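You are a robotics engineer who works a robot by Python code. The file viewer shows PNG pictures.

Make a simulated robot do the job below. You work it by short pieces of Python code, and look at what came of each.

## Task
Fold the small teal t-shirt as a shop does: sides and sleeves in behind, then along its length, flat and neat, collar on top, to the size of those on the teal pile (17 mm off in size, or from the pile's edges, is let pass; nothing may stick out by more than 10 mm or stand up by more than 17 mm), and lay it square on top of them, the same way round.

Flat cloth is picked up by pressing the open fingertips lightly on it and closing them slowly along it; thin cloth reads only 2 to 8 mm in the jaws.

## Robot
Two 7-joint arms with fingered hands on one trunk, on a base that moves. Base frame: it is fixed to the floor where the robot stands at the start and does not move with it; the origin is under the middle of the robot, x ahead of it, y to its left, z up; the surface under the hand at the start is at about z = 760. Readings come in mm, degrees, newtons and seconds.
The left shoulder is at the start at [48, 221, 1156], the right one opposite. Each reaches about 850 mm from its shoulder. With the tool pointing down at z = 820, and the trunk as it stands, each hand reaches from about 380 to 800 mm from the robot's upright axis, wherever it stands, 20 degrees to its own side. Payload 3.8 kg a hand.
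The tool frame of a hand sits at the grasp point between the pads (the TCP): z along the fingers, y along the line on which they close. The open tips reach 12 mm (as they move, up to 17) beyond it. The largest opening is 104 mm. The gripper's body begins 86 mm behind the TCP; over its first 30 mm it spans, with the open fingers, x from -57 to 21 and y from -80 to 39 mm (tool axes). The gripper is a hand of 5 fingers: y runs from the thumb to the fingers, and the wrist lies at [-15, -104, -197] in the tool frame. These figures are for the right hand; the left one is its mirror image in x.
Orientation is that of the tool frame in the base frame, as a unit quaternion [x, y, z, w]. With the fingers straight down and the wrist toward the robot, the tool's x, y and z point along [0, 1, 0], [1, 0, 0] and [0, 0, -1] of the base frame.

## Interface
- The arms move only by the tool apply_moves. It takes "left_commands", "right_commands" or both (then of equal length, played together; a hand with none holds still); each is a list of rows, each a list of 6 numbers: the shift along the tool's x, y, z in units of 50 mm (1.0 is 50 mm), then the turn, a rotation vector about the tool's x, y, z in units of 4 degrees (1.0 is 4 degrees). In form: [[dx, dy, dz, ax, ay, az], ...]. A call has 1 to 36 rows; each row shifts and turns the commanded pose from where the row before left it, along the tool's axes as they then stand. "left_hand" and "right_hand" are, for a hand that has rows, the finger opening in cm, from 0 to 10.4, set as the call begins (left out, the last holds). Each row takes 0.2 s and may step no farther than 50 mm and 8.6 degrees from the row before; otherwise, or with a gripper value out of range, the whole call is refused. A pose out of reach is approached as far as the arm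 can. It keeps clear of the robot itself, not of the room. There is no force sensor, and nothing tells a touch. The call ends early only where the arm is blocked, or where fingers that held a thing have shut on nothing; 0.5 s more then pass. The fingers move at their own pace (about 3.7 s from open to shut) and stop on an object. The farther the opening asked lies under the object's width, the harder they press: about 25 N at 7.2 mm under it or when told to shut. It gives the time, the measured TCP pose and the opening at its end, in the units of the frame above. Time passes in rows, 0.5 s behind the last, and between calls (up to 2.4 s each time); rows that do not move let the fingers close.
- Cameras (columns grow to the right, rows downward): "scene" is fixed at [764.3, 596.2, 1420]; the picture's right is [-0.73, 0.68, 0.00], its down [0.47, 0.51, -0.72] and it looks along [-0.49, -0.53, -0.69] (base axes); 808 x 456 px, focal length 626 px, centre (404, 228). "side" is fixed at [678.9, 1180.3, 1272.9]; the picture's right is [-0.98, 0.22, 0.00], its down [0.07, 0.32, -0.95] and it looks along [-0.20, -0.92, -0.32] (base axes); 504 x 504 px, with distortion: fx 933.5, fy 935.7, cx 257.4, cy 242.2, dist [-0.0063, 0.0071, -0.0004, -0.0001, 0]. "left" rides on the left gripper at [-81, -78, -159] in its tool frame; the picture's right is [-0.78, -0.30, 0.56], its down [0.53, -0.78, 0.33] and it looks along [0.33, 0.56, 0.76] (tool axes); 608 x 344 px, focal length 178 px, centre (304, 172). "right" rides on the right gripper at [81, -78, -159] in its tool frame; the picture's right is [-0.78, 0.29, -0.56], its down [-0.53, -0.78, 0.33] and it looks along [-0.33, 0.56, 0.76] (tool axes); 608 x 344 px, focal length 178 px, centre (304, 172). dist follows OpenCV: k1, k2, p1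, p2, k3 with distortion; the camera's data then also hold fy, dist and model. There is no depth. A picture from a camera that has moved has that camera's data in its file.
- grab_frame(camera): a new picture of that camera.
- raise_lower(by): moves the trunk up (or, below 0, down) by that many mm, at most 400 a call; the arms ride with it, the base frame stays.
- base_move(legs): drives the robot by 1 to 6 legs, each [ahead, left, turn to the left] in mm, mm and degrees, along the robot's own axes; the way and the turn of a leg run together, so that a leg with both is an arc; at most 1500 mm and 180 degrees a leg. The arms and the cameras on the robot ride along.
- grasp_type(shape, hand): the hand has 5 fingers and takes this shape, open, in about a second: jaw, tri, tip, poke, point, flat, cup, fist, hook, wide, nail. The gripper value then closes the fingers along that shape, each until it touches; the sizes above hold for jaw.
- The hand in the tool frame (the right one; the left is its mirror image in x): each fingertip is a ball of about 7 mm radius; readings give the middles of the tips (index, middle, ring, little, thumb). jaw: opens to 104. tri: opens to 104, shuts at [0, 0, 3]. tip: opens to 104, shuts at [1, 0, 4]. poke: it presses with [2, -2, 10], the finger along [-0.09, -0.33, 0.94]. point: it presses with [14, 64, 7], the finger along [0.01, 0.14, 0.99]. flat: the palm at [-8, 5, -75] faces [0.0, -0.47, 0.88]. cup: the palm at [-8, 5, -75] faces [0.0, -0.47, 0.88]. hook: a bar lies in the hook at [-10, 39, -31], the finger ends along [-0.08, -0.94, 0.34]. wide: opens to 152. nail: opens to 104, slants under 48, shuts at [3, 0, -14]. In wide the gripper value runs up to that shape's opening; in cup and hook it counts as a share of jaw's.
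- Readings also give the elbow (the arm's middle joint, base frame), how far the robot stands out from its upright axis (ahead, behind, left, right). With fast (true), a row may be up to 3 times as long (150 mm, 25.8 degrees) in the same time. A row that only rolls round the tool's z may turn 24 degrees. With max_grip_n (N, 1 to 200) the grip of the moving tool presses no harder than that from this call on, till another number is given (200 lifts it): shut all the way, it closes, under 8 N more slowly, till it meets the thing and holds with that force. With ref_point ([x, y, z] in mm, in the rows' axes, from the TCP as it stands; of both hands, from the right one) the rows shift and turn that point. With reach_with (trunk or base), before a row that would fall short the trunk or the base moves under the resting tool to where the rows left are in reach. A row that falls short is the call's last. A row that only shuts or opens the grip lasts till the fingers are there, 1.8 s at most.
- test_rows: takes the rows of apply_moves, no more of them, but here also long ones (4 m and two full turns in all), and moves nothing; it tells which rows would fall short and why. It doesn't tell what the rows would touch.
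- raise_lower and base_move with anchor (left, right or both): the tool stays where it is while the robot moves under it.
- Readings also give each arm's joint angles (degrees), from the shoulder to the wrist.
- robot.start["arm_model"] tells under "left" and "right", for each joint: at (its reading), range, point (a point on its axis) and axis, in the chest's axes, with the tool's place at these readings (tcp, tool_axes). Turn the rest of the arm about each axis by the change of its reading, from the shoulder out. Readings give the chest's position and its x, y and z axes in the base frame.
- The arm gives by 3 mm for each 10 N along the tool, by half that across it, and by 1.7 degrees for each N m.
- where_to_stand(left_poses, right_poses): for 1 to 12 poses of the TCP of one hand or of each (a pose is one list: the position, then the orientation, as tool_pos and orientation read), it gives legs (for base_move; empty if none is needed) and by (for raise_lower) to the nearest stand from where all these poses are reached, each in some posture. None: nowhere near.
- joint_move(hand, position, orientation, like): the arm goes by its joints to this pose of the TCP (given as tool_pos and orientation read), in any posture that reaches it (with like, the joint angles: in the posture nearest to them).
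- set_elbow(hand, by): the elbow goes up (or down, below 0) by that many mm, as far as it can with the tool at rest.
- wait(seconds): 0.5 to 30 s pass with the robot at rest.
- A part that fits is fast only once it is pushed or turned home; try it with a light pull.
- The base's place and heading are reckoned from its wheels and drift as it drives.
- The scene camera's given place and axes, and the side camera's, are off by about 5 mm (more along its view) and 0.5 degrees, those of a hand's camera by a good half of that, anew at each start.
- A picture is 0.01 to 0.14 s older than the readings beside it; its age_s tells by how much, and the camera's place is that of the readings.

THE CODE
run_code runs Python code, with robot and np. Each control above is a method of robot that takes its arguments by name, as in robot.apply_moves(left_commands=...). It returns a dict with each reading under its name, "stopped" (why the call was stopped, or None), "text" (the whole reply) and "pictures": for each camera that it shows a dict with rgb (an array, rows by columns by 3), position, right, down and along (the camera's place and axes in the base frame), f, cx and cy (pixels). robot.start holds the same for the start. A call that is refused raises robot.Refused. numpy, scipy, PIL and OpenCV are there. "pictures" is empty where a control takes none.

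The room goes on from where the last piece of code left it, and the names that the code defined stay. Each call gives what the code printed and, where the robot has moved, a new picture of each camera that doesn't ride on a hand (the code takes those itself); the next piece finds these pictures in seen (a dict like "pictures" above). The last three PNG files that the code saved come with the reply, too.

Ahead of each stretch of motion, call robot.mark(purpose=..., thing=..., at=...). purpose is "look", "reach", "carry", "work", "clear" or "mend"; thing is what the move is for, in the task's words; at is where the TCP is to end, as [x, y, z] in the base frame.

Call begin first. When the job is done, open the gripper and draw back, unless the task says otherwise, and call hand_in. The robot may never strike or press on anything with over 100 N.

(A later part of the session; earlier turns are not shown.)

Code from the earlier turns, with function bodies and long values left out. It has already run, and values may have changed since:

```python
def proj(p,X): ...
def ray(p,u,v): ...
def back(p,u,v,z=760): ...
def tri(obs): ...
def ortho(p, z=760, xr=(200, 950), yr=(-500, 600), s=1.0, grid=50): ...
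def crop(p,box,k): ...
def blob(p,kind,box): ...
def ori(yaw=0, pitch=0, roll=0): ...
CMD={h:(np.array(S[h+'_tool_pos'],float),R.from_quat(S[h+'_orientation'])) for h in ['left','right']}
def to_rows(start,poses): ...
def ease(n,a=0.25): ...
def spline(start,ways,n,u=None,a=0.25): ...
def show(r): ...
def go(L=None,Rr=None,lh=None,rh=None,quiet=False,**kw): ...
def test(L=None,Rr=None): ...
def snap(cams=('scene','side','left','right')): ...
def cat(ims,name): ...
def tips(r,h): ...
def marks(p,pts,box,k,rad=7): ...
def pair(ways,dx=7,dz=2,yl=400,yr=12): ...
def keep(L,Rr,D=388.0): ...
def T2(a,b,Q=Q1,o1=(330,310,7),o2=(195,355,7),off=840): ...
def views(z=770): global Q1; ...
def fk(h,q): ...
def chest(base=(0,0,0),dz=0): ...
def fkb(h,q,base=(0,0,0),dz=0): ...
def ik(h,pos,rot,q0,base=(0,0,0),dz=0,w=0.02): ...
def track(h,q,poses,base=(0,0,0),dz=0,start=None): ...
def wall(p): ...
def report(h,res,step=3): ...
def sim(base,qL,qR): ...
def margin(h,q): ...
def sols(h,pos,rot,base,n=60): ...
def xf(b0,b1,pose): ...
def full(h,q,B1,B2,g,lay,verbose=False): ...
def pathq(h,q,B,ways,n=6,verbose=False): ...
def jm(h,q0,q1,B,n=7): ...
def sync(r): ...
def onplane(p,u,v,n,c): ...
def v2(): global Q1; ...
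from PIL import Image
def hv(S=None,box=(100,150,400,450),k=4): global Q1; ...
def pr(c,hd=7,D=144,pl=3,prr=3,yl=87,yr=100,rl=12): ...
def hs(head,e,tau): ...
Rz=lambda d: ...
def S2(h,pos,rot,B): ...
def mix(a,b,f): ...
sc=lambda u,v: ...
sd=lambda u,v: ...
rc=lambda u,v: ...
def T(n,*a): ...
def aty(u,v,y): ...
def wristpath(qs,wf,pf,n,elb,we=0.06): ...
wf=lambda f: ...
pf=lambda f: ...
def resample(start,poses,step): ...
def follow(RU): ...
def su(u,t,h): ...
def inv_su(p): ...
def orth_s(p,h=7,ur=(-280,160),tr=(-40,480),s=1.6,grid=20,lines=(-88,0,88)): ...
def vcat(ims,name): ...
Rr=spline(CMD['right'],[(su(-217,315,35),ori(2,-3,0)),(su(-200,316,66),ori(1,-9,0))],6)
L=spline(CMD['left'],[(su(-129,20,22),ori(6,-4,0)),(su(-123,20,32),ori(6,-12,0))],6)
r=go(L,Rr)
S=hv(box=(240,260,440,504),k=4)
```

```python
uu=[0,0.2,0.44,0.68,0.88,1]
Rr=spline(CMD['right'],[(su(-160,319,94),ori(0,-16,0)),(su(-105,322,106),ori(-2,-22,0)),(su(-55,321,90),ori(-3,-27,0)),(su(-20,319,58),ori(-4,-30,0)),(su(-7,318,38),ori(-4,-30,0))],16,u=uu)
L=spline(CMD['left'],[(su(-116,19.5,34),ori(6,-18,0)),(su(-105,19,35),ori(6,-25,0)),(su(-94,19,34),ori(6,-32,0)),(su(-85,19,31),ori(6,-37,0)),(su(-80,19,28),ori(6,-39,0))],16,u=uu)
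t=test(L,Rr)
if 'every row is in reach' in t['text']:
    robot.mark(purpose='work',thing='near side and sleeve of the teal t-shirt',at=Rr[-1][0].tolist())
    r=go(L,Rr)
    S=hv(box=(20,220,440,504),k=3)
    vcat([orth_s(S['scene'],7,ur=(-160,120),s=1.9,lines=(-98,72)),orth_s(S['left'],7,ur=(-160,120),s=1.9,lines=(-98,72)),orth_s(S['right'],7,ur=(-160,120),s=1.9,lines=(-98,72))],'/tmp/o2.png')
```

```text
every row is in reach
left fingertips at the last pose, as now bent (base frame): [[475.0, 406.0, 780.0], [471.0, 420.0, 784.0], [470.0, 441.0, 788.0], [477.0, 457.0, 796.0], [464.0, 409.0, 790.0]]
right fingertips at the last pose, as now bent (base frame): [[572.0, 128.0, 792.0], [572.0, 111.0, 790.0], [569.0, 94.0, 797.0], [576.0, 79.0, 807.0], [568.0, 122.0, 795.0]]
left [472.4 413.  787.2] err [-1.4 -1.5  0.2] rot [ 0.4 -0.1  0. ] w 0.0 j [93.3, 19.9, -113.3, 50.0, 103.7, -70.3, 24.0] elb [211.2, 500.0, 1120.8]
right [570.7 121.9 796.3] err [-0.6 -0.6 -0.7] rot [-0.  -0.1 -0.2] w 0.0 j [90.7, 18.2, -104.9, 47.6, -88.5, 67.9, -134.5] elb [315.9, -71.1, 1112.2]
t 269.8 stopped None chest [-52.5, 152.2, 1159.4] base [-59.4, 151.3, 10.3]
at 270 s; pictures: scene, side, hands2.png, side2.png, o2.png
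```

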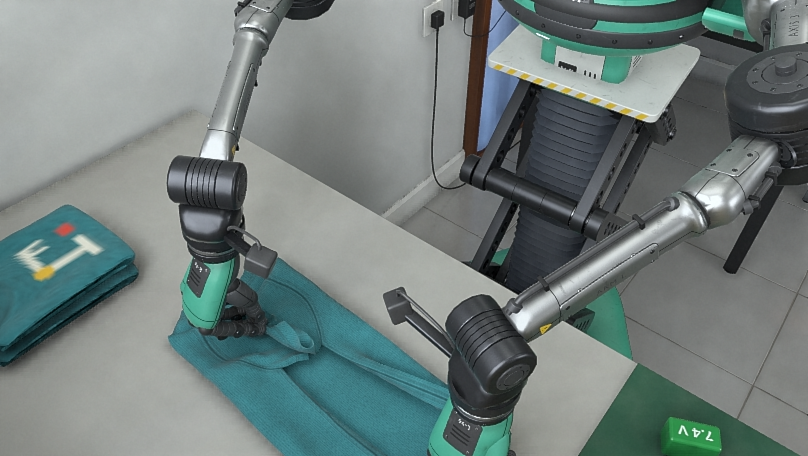

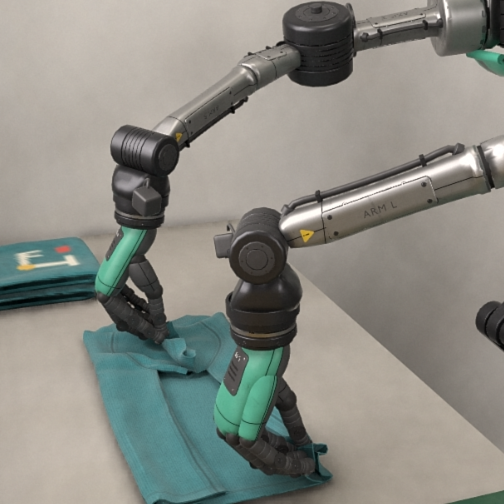

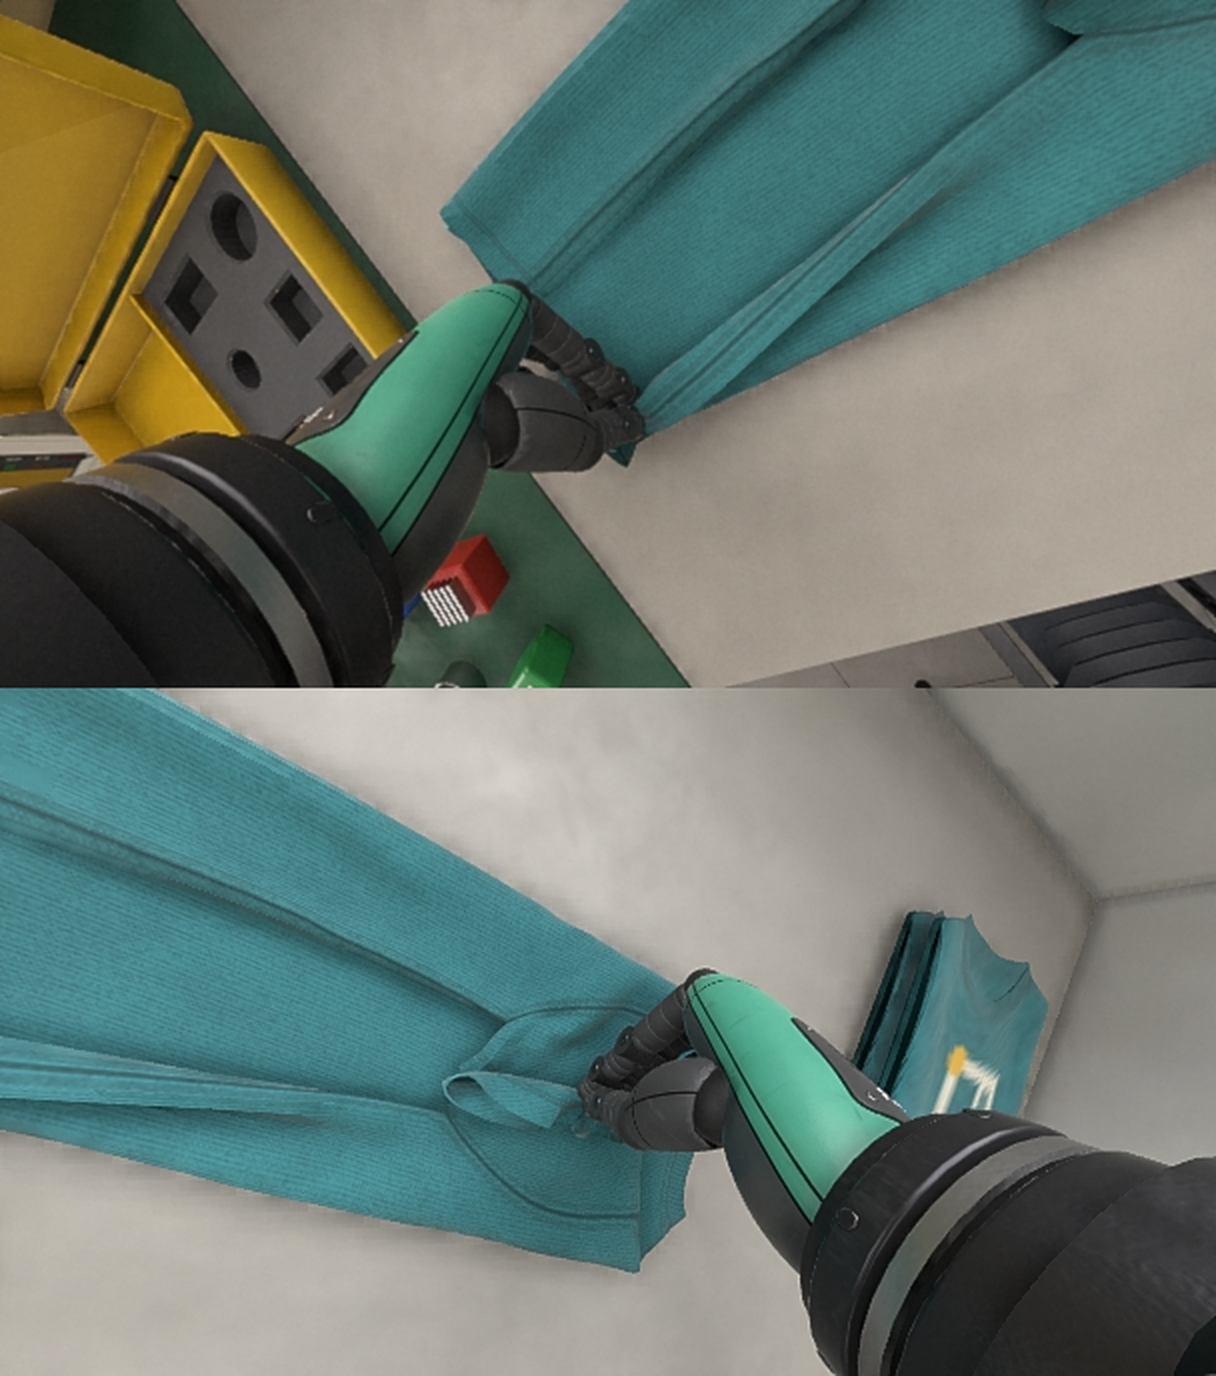

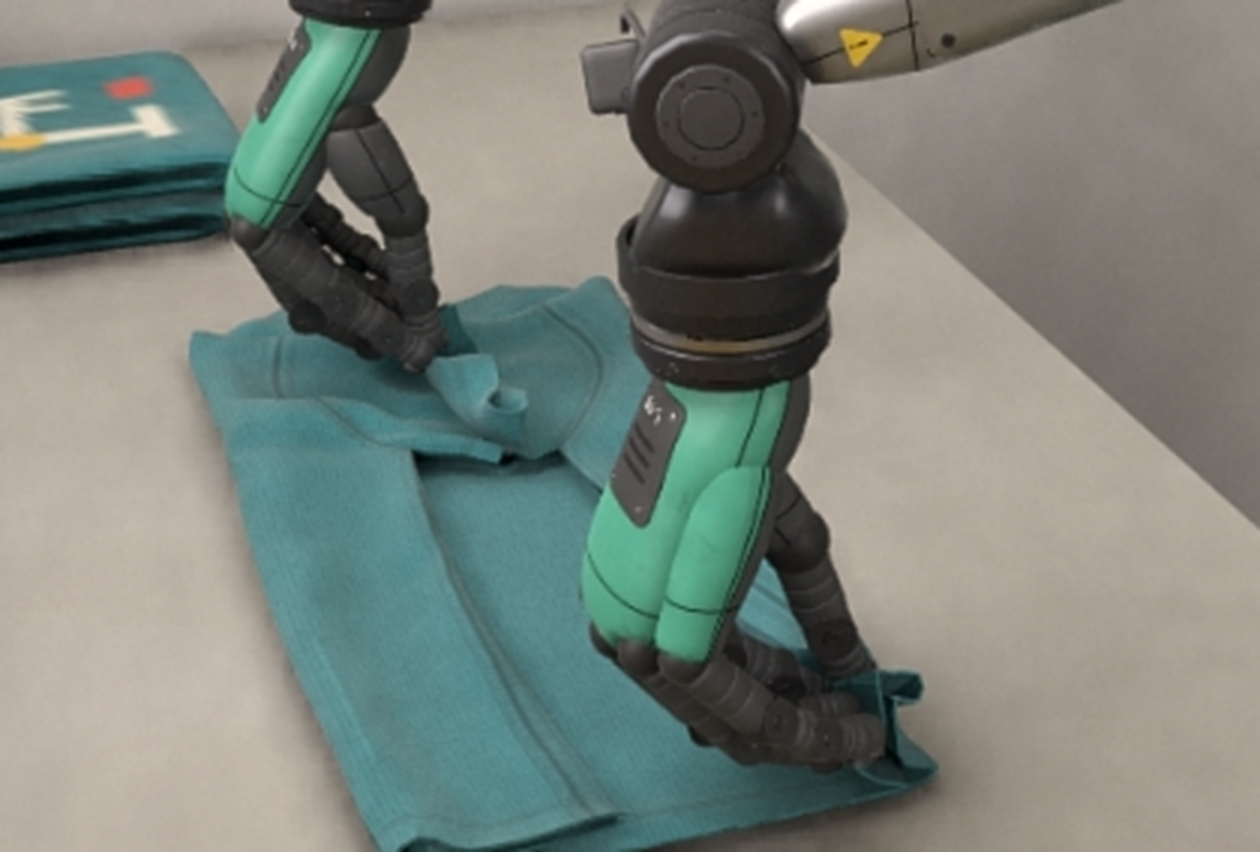

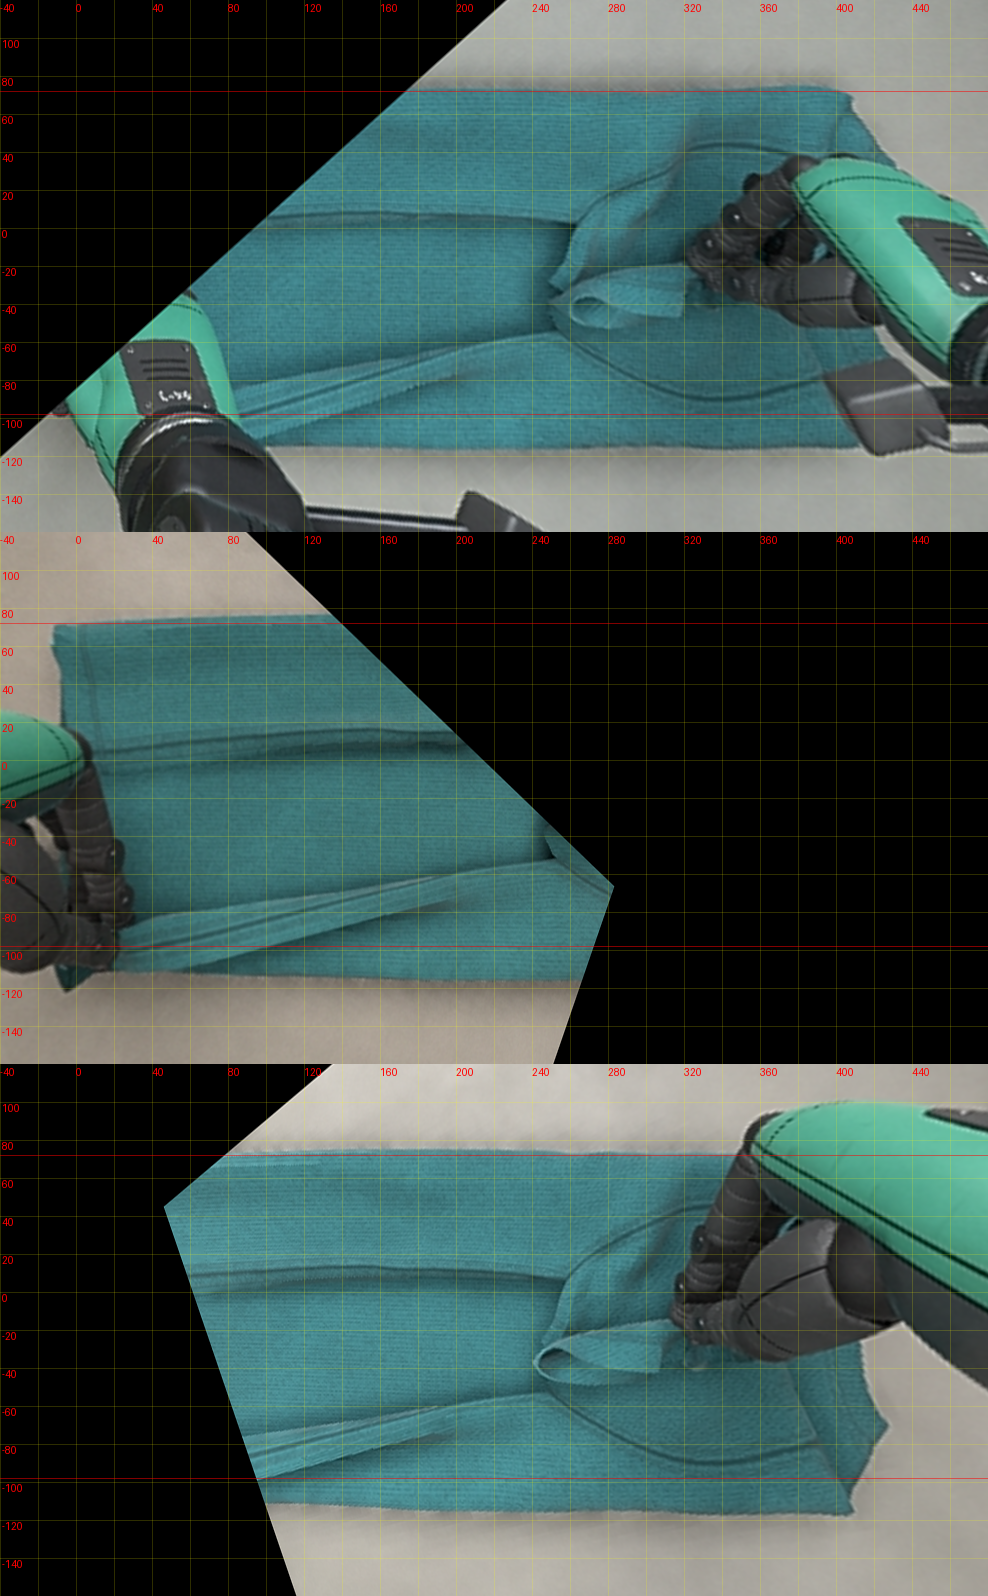

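```python
Rr=spline(CMD['right'],[(su(21,318,40),ori(-4,-24,0))],5)
L=spline(CMD['left'],[(su(-65,19,29),ori(6,-33,0))],5)
t=test(L,Rr)
if 'every row is in reach' in t['text']:
    robot.mark(purpose='work',thing='near side and sleeve of the teal t-shirt',at=Rr[-1][0].tolist())
    r=go(L,Rr)
    S=hv(box=(20,220,440,504),k=3)
    vcat([orth_s(S['scene'],7,ur=(-160,120),s=1.9,lines=(-98,72)),orth_s(S['left'],7,ur=(-160,120),s=1.9,lines=(-98,72)),orth_s(S['right'],7,ur=(-160,120),s=1.9,lines=(-98,72))],'/tmp/o2.png')
```

```text
every row is in reach
left fingertips at the last pose, as now bent (base frame): [[490.0, 407.0, 781.0], [486.0, 421.0, 784.0], [484.0, 442.0, 789.0], [491.0, 458.0, 798.0], [479.0, 411.0, 790.0]]
right fingertips at the last pose, as now bent (base frame): [[601.0, 130.0, 794.0], [601.0, 113.0, 792.0], [597.0, 96.0, 799.0], [603.0, 81.0, 810.0], [596.0, 125.0, 797.0]]
left [487.8 415.1 787.9] err [-1.  -0.6 -0.1] rot [ 0.2 -0.2 -0. ] w 0.0 j [95.2, 21.7, -115.6, 54.2, 102.2, -63.7, 26.7] elb [207.9, 508.0, 1130.0]
right [599.1 124.2 798.1] err [-0.1 -0.6 -0.9] rot [ 0.2 -0.1 -0.1] w 0.0 j [90.7, 16.0, -105.6, 43.9, -91.4, 63.6, -134.6] elb [315.9, -60.0, 1112.1]
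t 271.5 stopped None chest [-52.6, 152.2, 1159.9] base [-59.4, 151.3, 10.3]
at 272 s; pictures: scene, side, hands2.png, side2.png, o2.png
```

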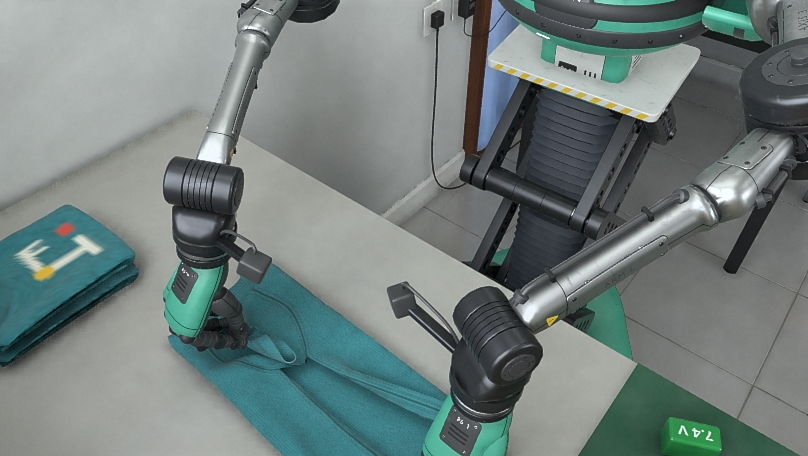

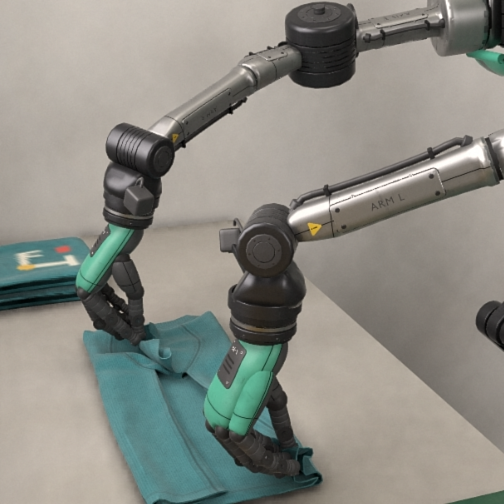

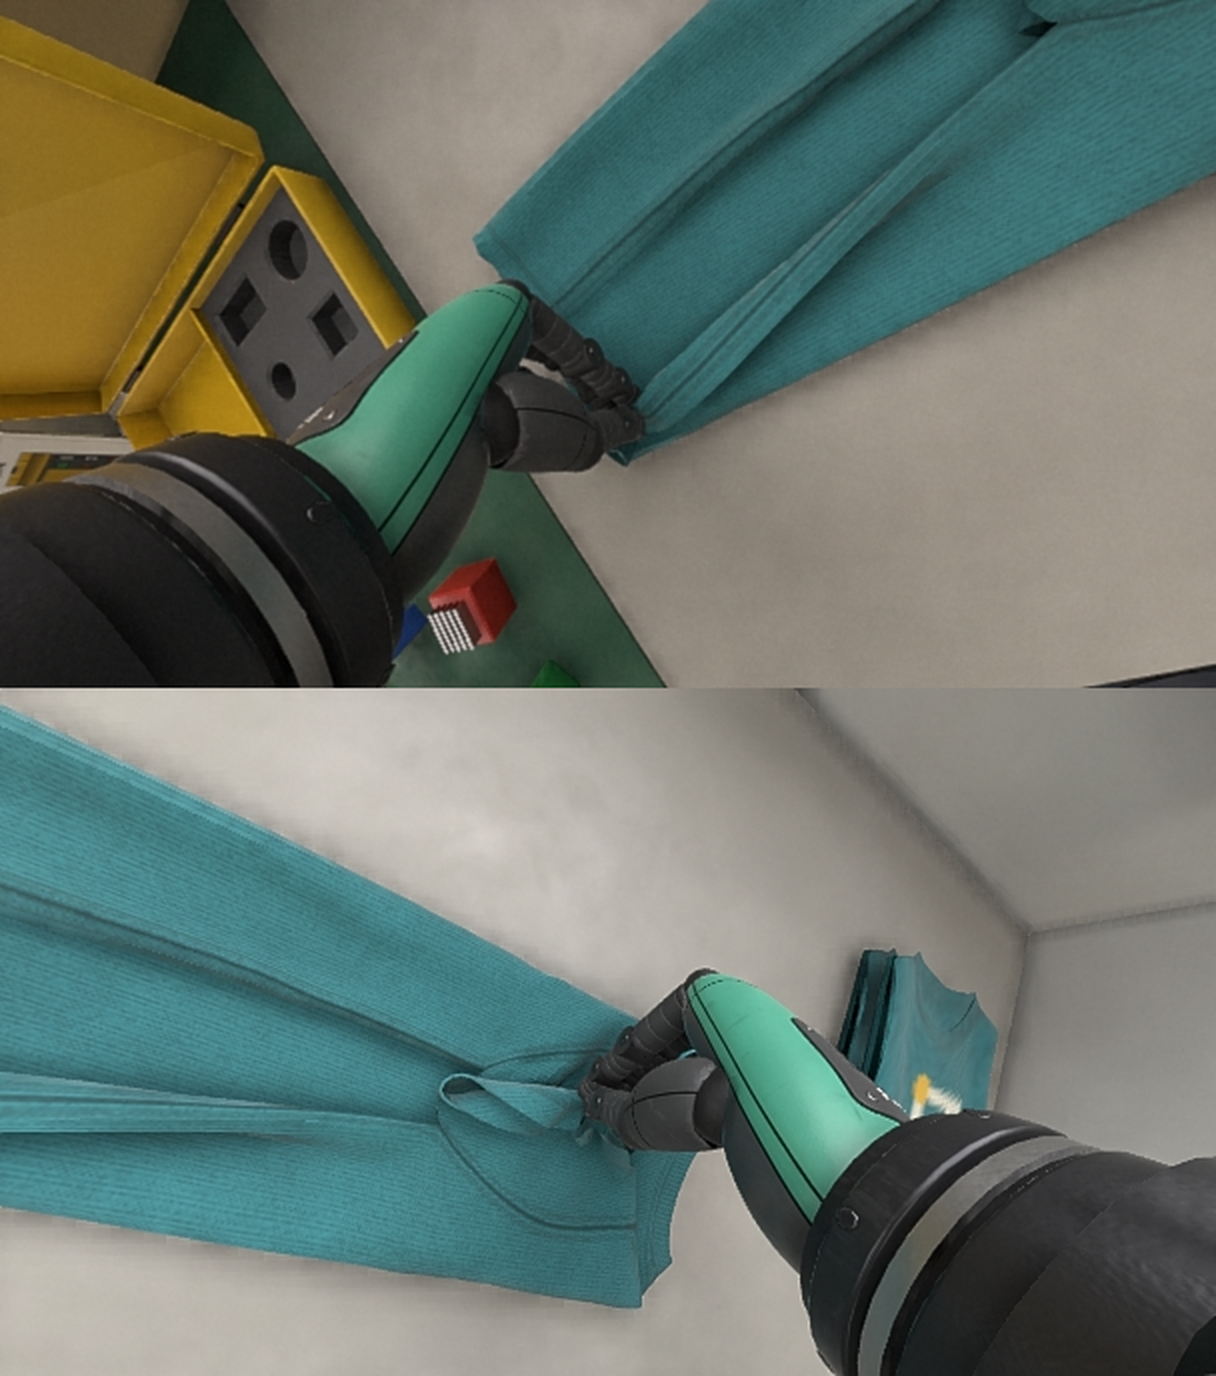

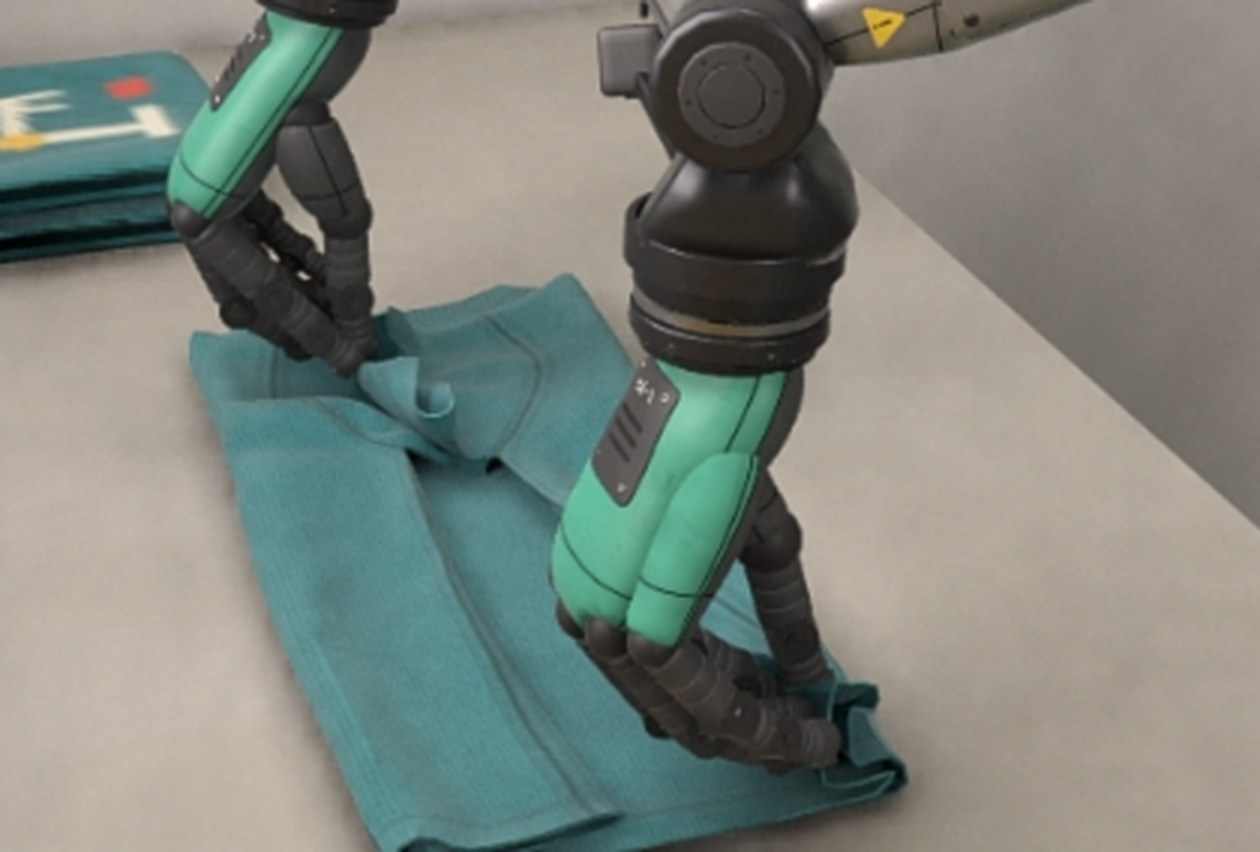

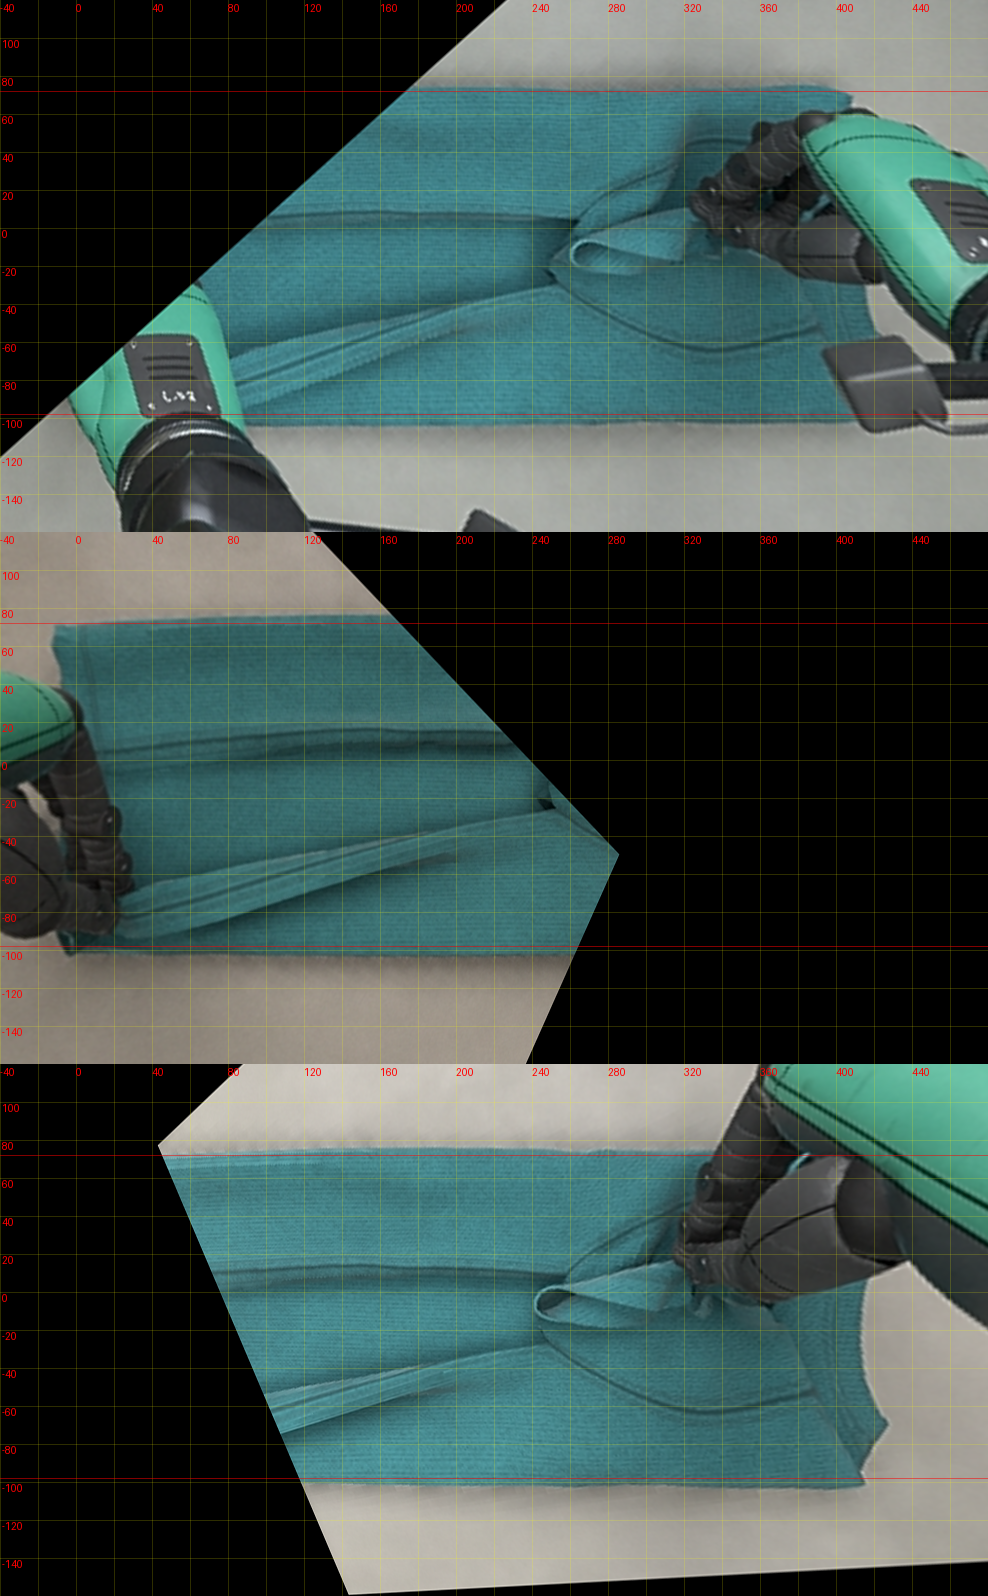

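```python
uu=[0,0.3,0.58,0.8,1]
Rr=spline(CMD['right'],[(su(34,318,41),ori(-4,-15,0)),(su(58,317,42),ori(-5,-3,0)),(su(80,316,46),ori(-6,3,0)),(su(88,312,95),ori(-6,4,0))],15,u=uu,a=0.15)
L=spline(CMD['left'],[(su(-53,19,29),ori(6,-20,0)),(su(-28,19,29),ori(6,-2,0)),(su(-6,19,33),ori(6,5,0)),(su(0,17,90),ori(6,4,0))],15,u=uu,a=0.15)
t=test(L,Rr)
if 'every row is in reach' in t['text']:
    robot.mark(purpose='clear',thing='near side and sleeve of the teal t-shirt',at=Rr[-1][0].tolist())
    r=go(L,Rr,lh=3.2,rh=3.2)
    S=hv(box=(20,220,440,504),k=3)
    vcat([orth_s(S['scene'],7,ur=(-160,120),s=1.9,lines=(-98,72)),orth_s(S['left'],7,ur=(-160,120),s=1.9,lines=(-98,72)),orth_s(S['right'],7,ur=(-160,120),s=1.9,lines=(-98,72))],'/tmp/o2.png')
```

```text
every row is in reach
left fingertips at the last pose, as now bent (base frame): [[559.0, 414.0, 845.0], [553.0, 429.0, 846.0], [549.0, 449.0, 850.0], [549.0, 464.0, 862.0], [545.0, 418.0, 845.0]]
right fingertips at the last pose, as now bent (base frame): [[670.0, 141.0, 850.0], [669.0, 124.0, 850.0], [662.0, 108.0, 854.0], [662.0, 93.0, 867.0], [663.0, 136.0, 851.0]]
left [552.2 421.7 849.3] err [-1.2 -1.4  0.3] rot [ 0.2 -0.1 -0.1] w 33.9 j [105.1, 35.5, -120.3, 83.8, 57.4, -39.6, 67.4] elb [168.9, 567.9, 1172.8]
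right [665.1 135.8 854.8] err [-0.3 -0.5  0.8] rot [-0.2 -0.1 -0.1] w 29.1 j [100.1, 19.1, -116.5, 60.5, -117.8, 51.4, -103.2] elb [318.1, -76.9, 1154.1]
t 275.8 stopped None chest [-52.6, 152.2, 1159.5] base [-59.4, 151.3, 10.3]
at 276 s; pictures: scene, side, hands2.png, side2.png, o2.png
```

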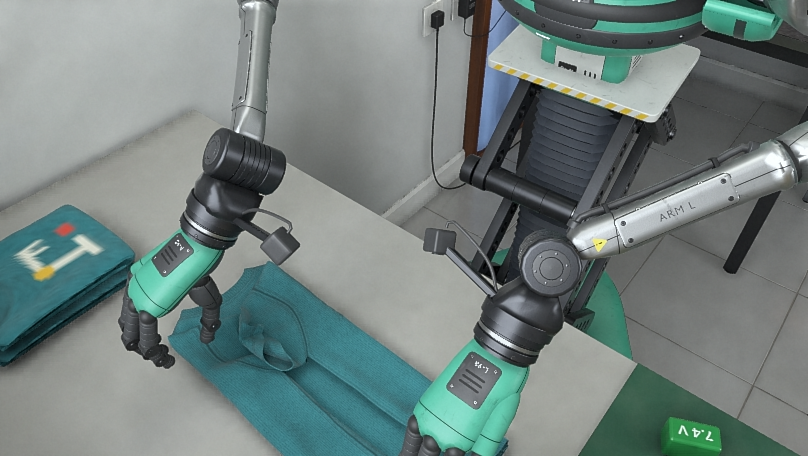

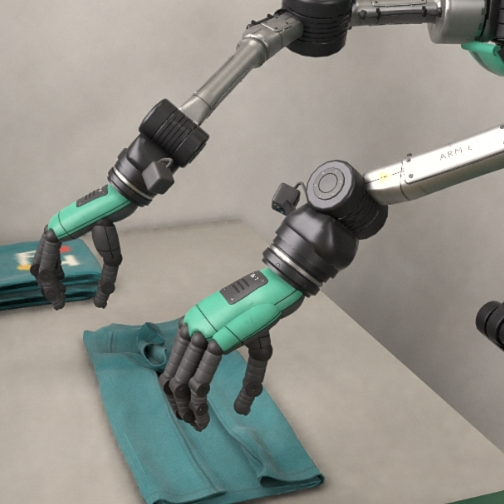

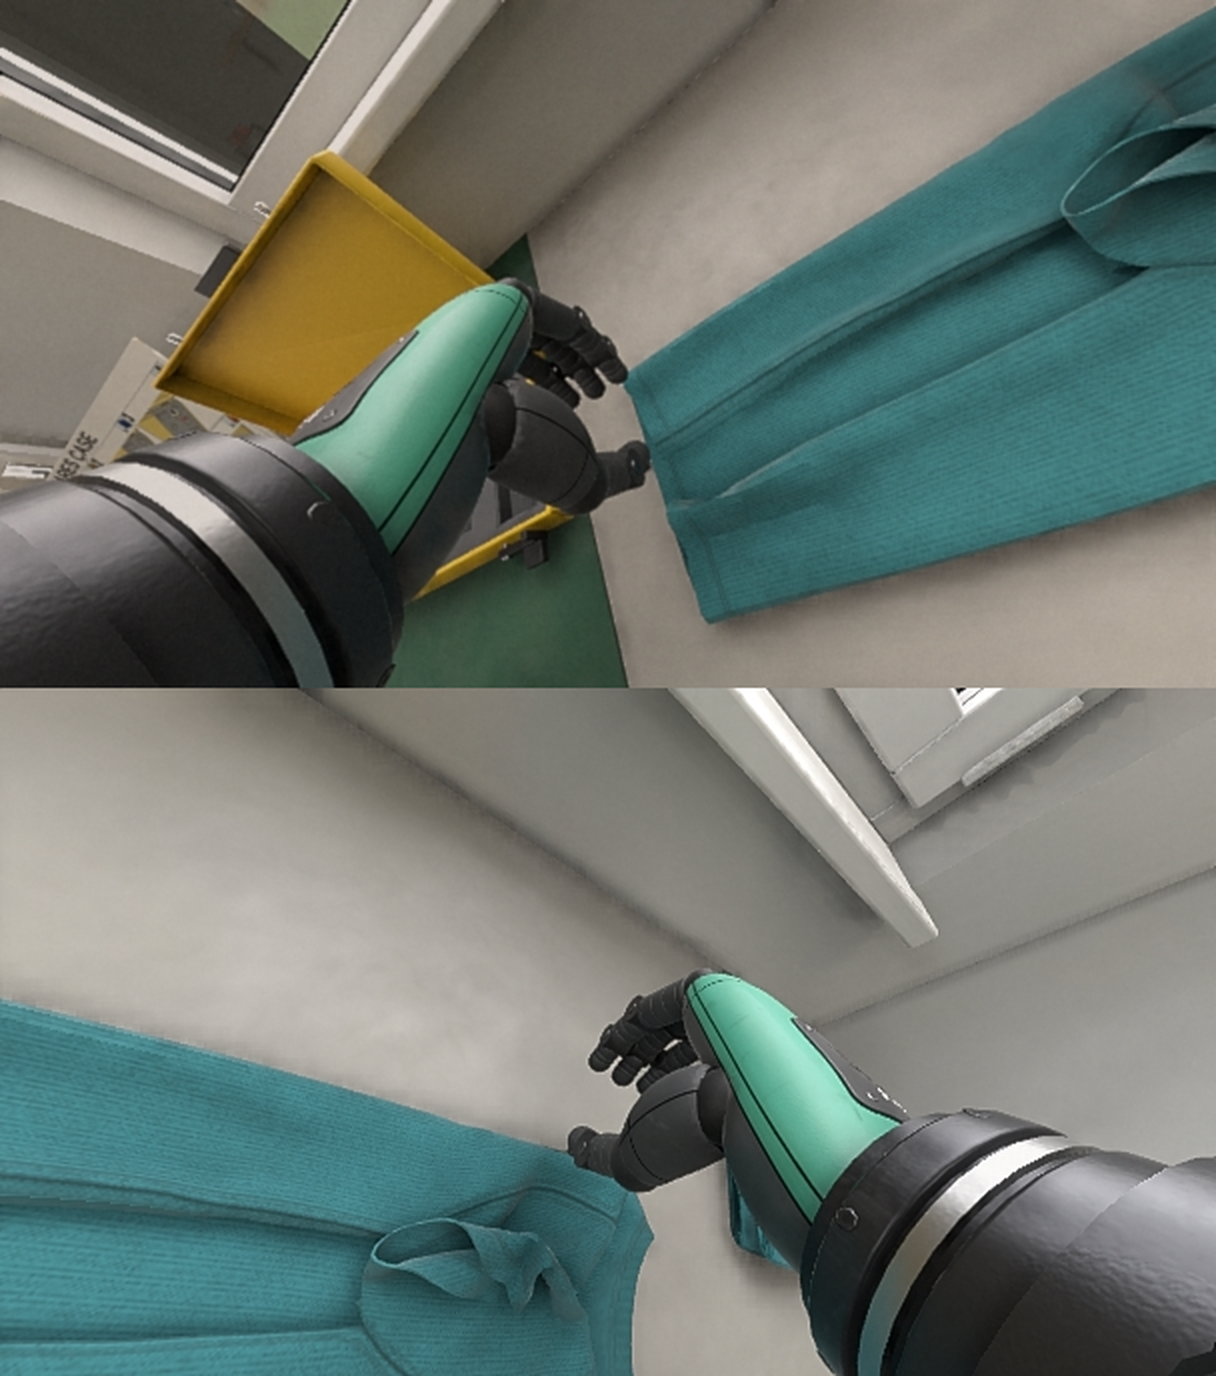

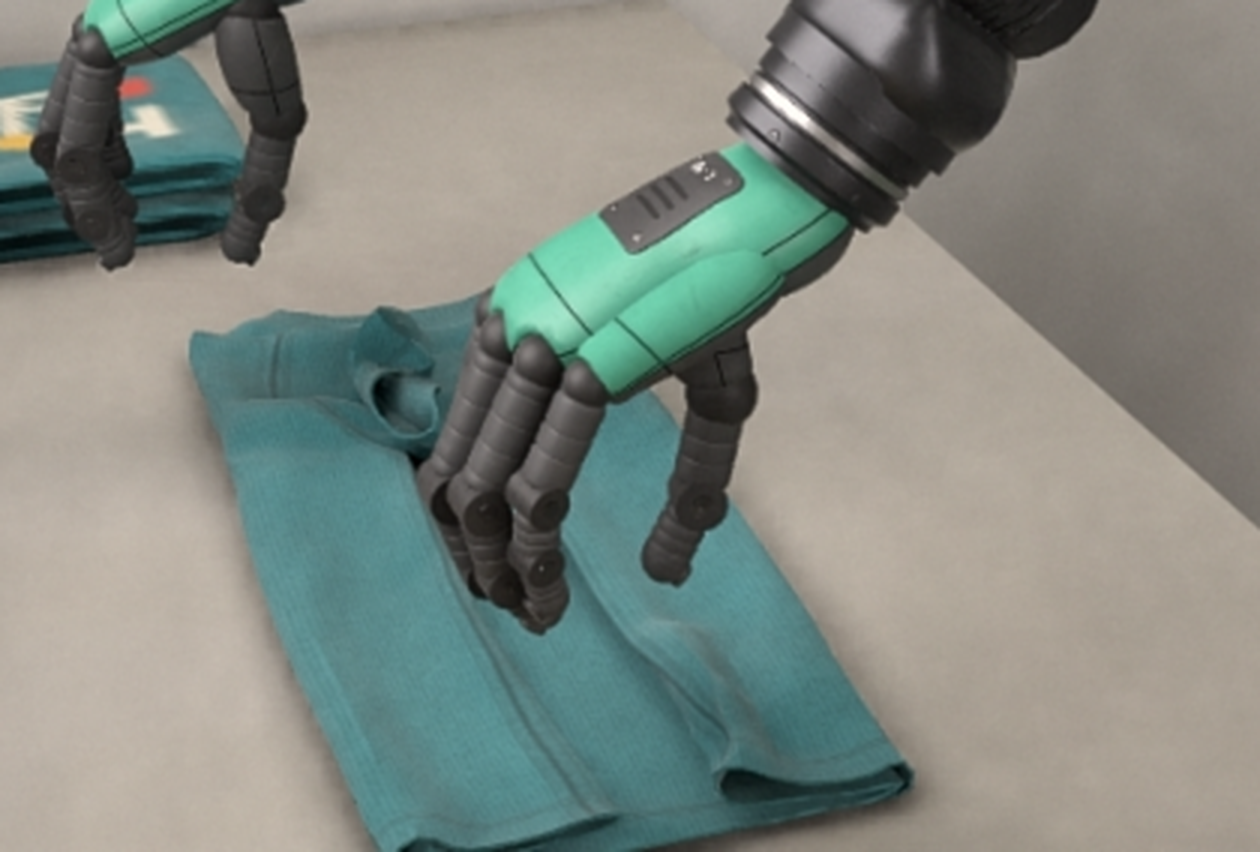

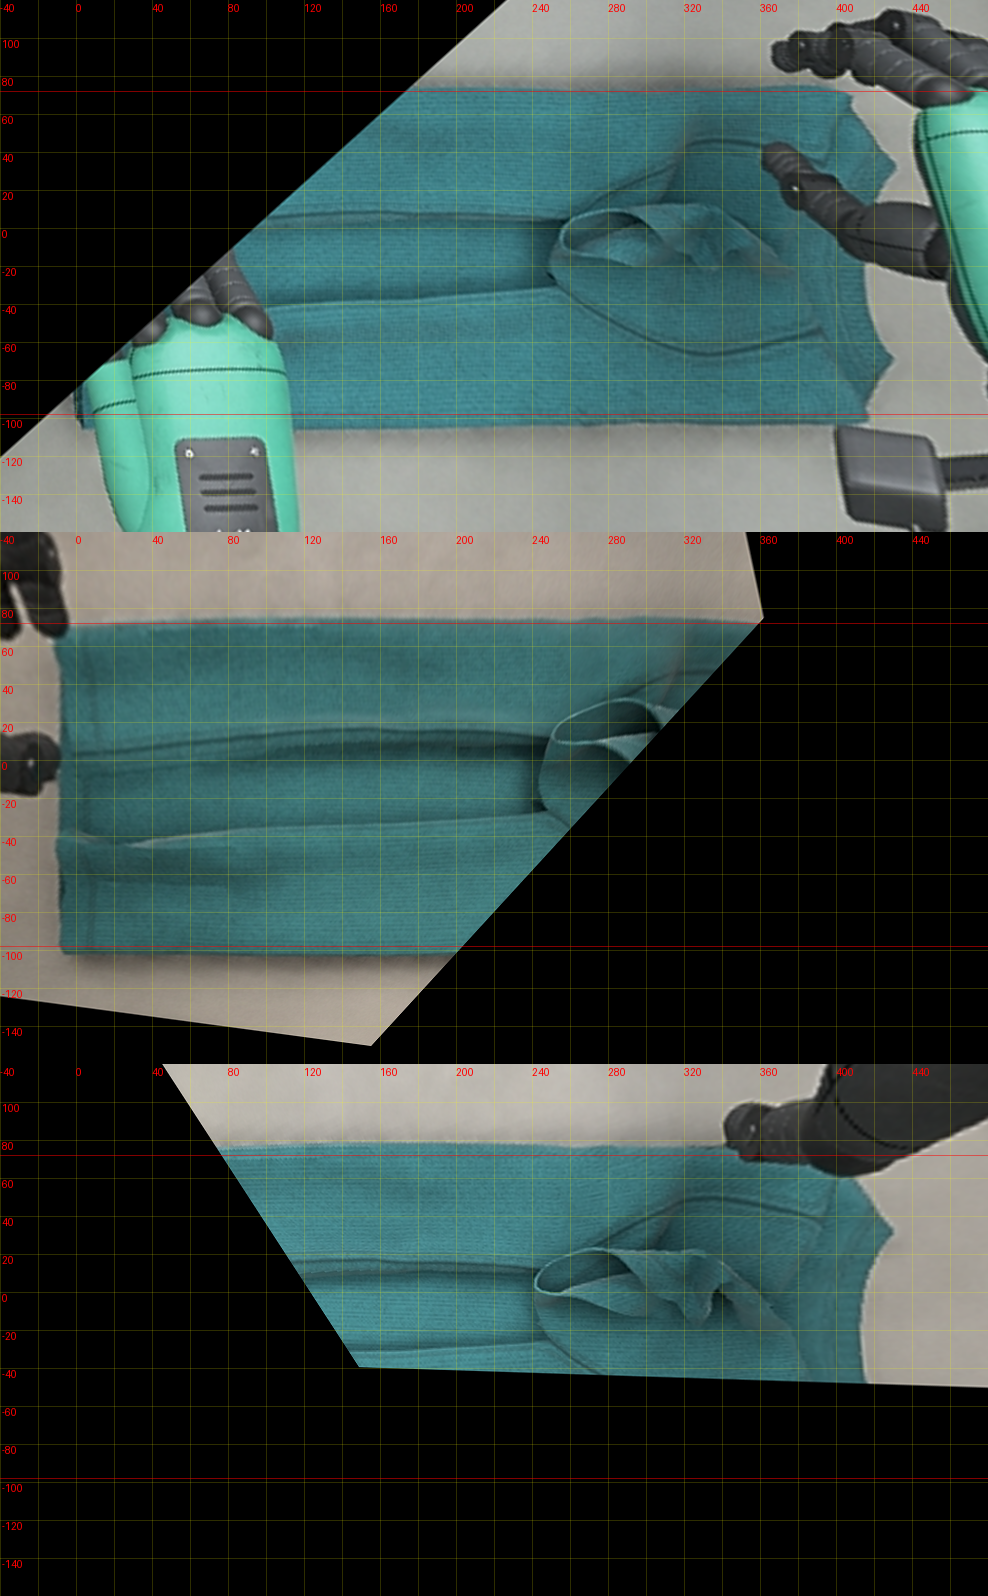

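```python
a=crop(S['scene'],(215,290,325,385),8); b=crop(S['side'],(115,305,205,385),9); c=crop(S['right'],(170,245,310,330),7); d=crop(S['left'],(520,35,608,145),7)
im=Image.new('RGB',(1800,1560)); im.paste(a,(0,0)); im.paste(b,(900,0)); im.paste(c,(0,780)); im.paste(d,(1000,780)); im.save('/tmp/c.png')
```

```text
at 276 s; pictures: c.png
```

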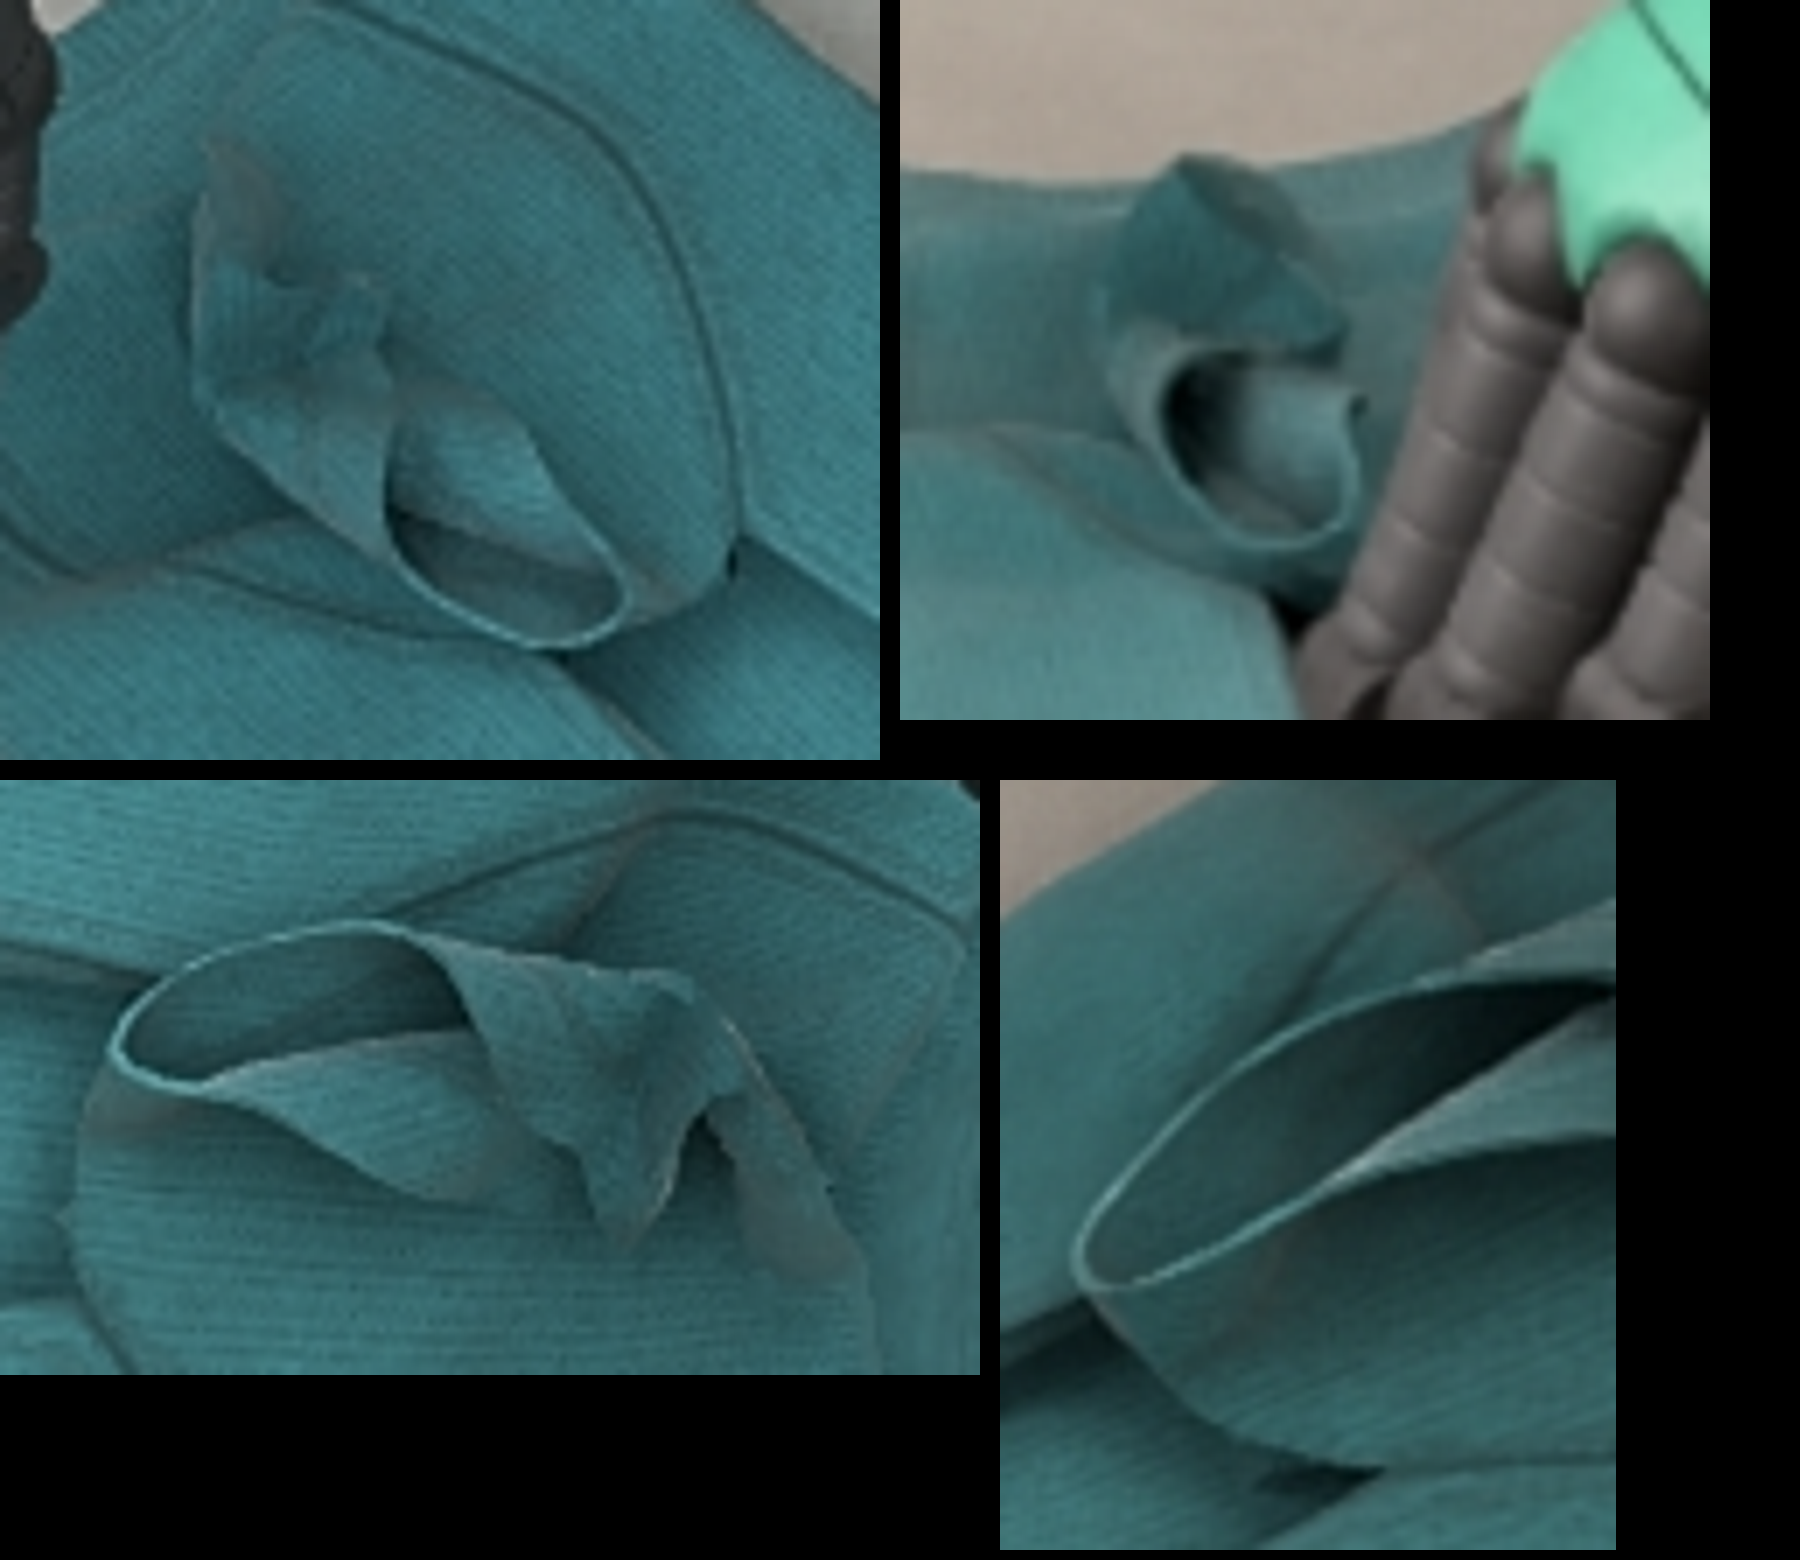

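```python
def TT(n,*a):
    p=T(n,*a); print('    ->',[float(x) for x in inv_su(p)]); return p
TT('tip',(S['scene'],262.5,325),(S['side'],164.4,342.2),(S['right'],258.6,311.4))
TT('top',(S['scene'],241.9,323),(S['side'],146.7,322.5),(S['right'],275,290))
TT('innerpeak',(S['scene'],280.6,343),(S['side'],166,349.5),(S['right'],232,305))
TT('cufflow',(S['scene'],286,370.5),(S['right'],186,284),(S['left'],531,103))
TT('armpitL',(S['scene'],307.5,357),(S['right'],181,319),(S['left'],574,133))
TT('shoulderL',(S['scene'],253.5,290),(S['side'],180,318)) if False else None
TT('cuffmid',(S['scene'],263.5,357),(S['side'],144,351),(S['right'],226,265))
```

```text
tip [563. 118. 779.] [[-0.2, 2.0], [0.7, -0.9], [0.8, 0.8]]
    -> [-16.1, 321.5, 20.1]
top [585. 119. 807.] [[1.4, 0.5], [-0.7, -0.1], [1.2, 0.1]]
    -> [6.7, 322.8, 48.0]
innerpeak [564. 155. 785.] [[-3.2, -0.5], [1.3, 0.1], [-2.9, 1.0]]
    -> [-11.3, 284.7, 26.0]
cufflow [579. 201. 790.] [[3.3, 0.3], [2.8, -4.1], [3.3, -1.4]]
    -> [7.0, 240.0, 30.6]
armpitL [547. 191. 770.] [[0.1, 2.0], [-1.1, 2.1], [3.0, -2.1]]
    -> [-26.0, 248.0, 11.0]
cuffmid [595. 174. 798.] [[0.4, 3.4], [-0.6, -1.9], [0.7, 2.9]]
    -> [20.5, 268.2, 38.7]
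at 276 s; pictures: none, as the robot has not moved
```

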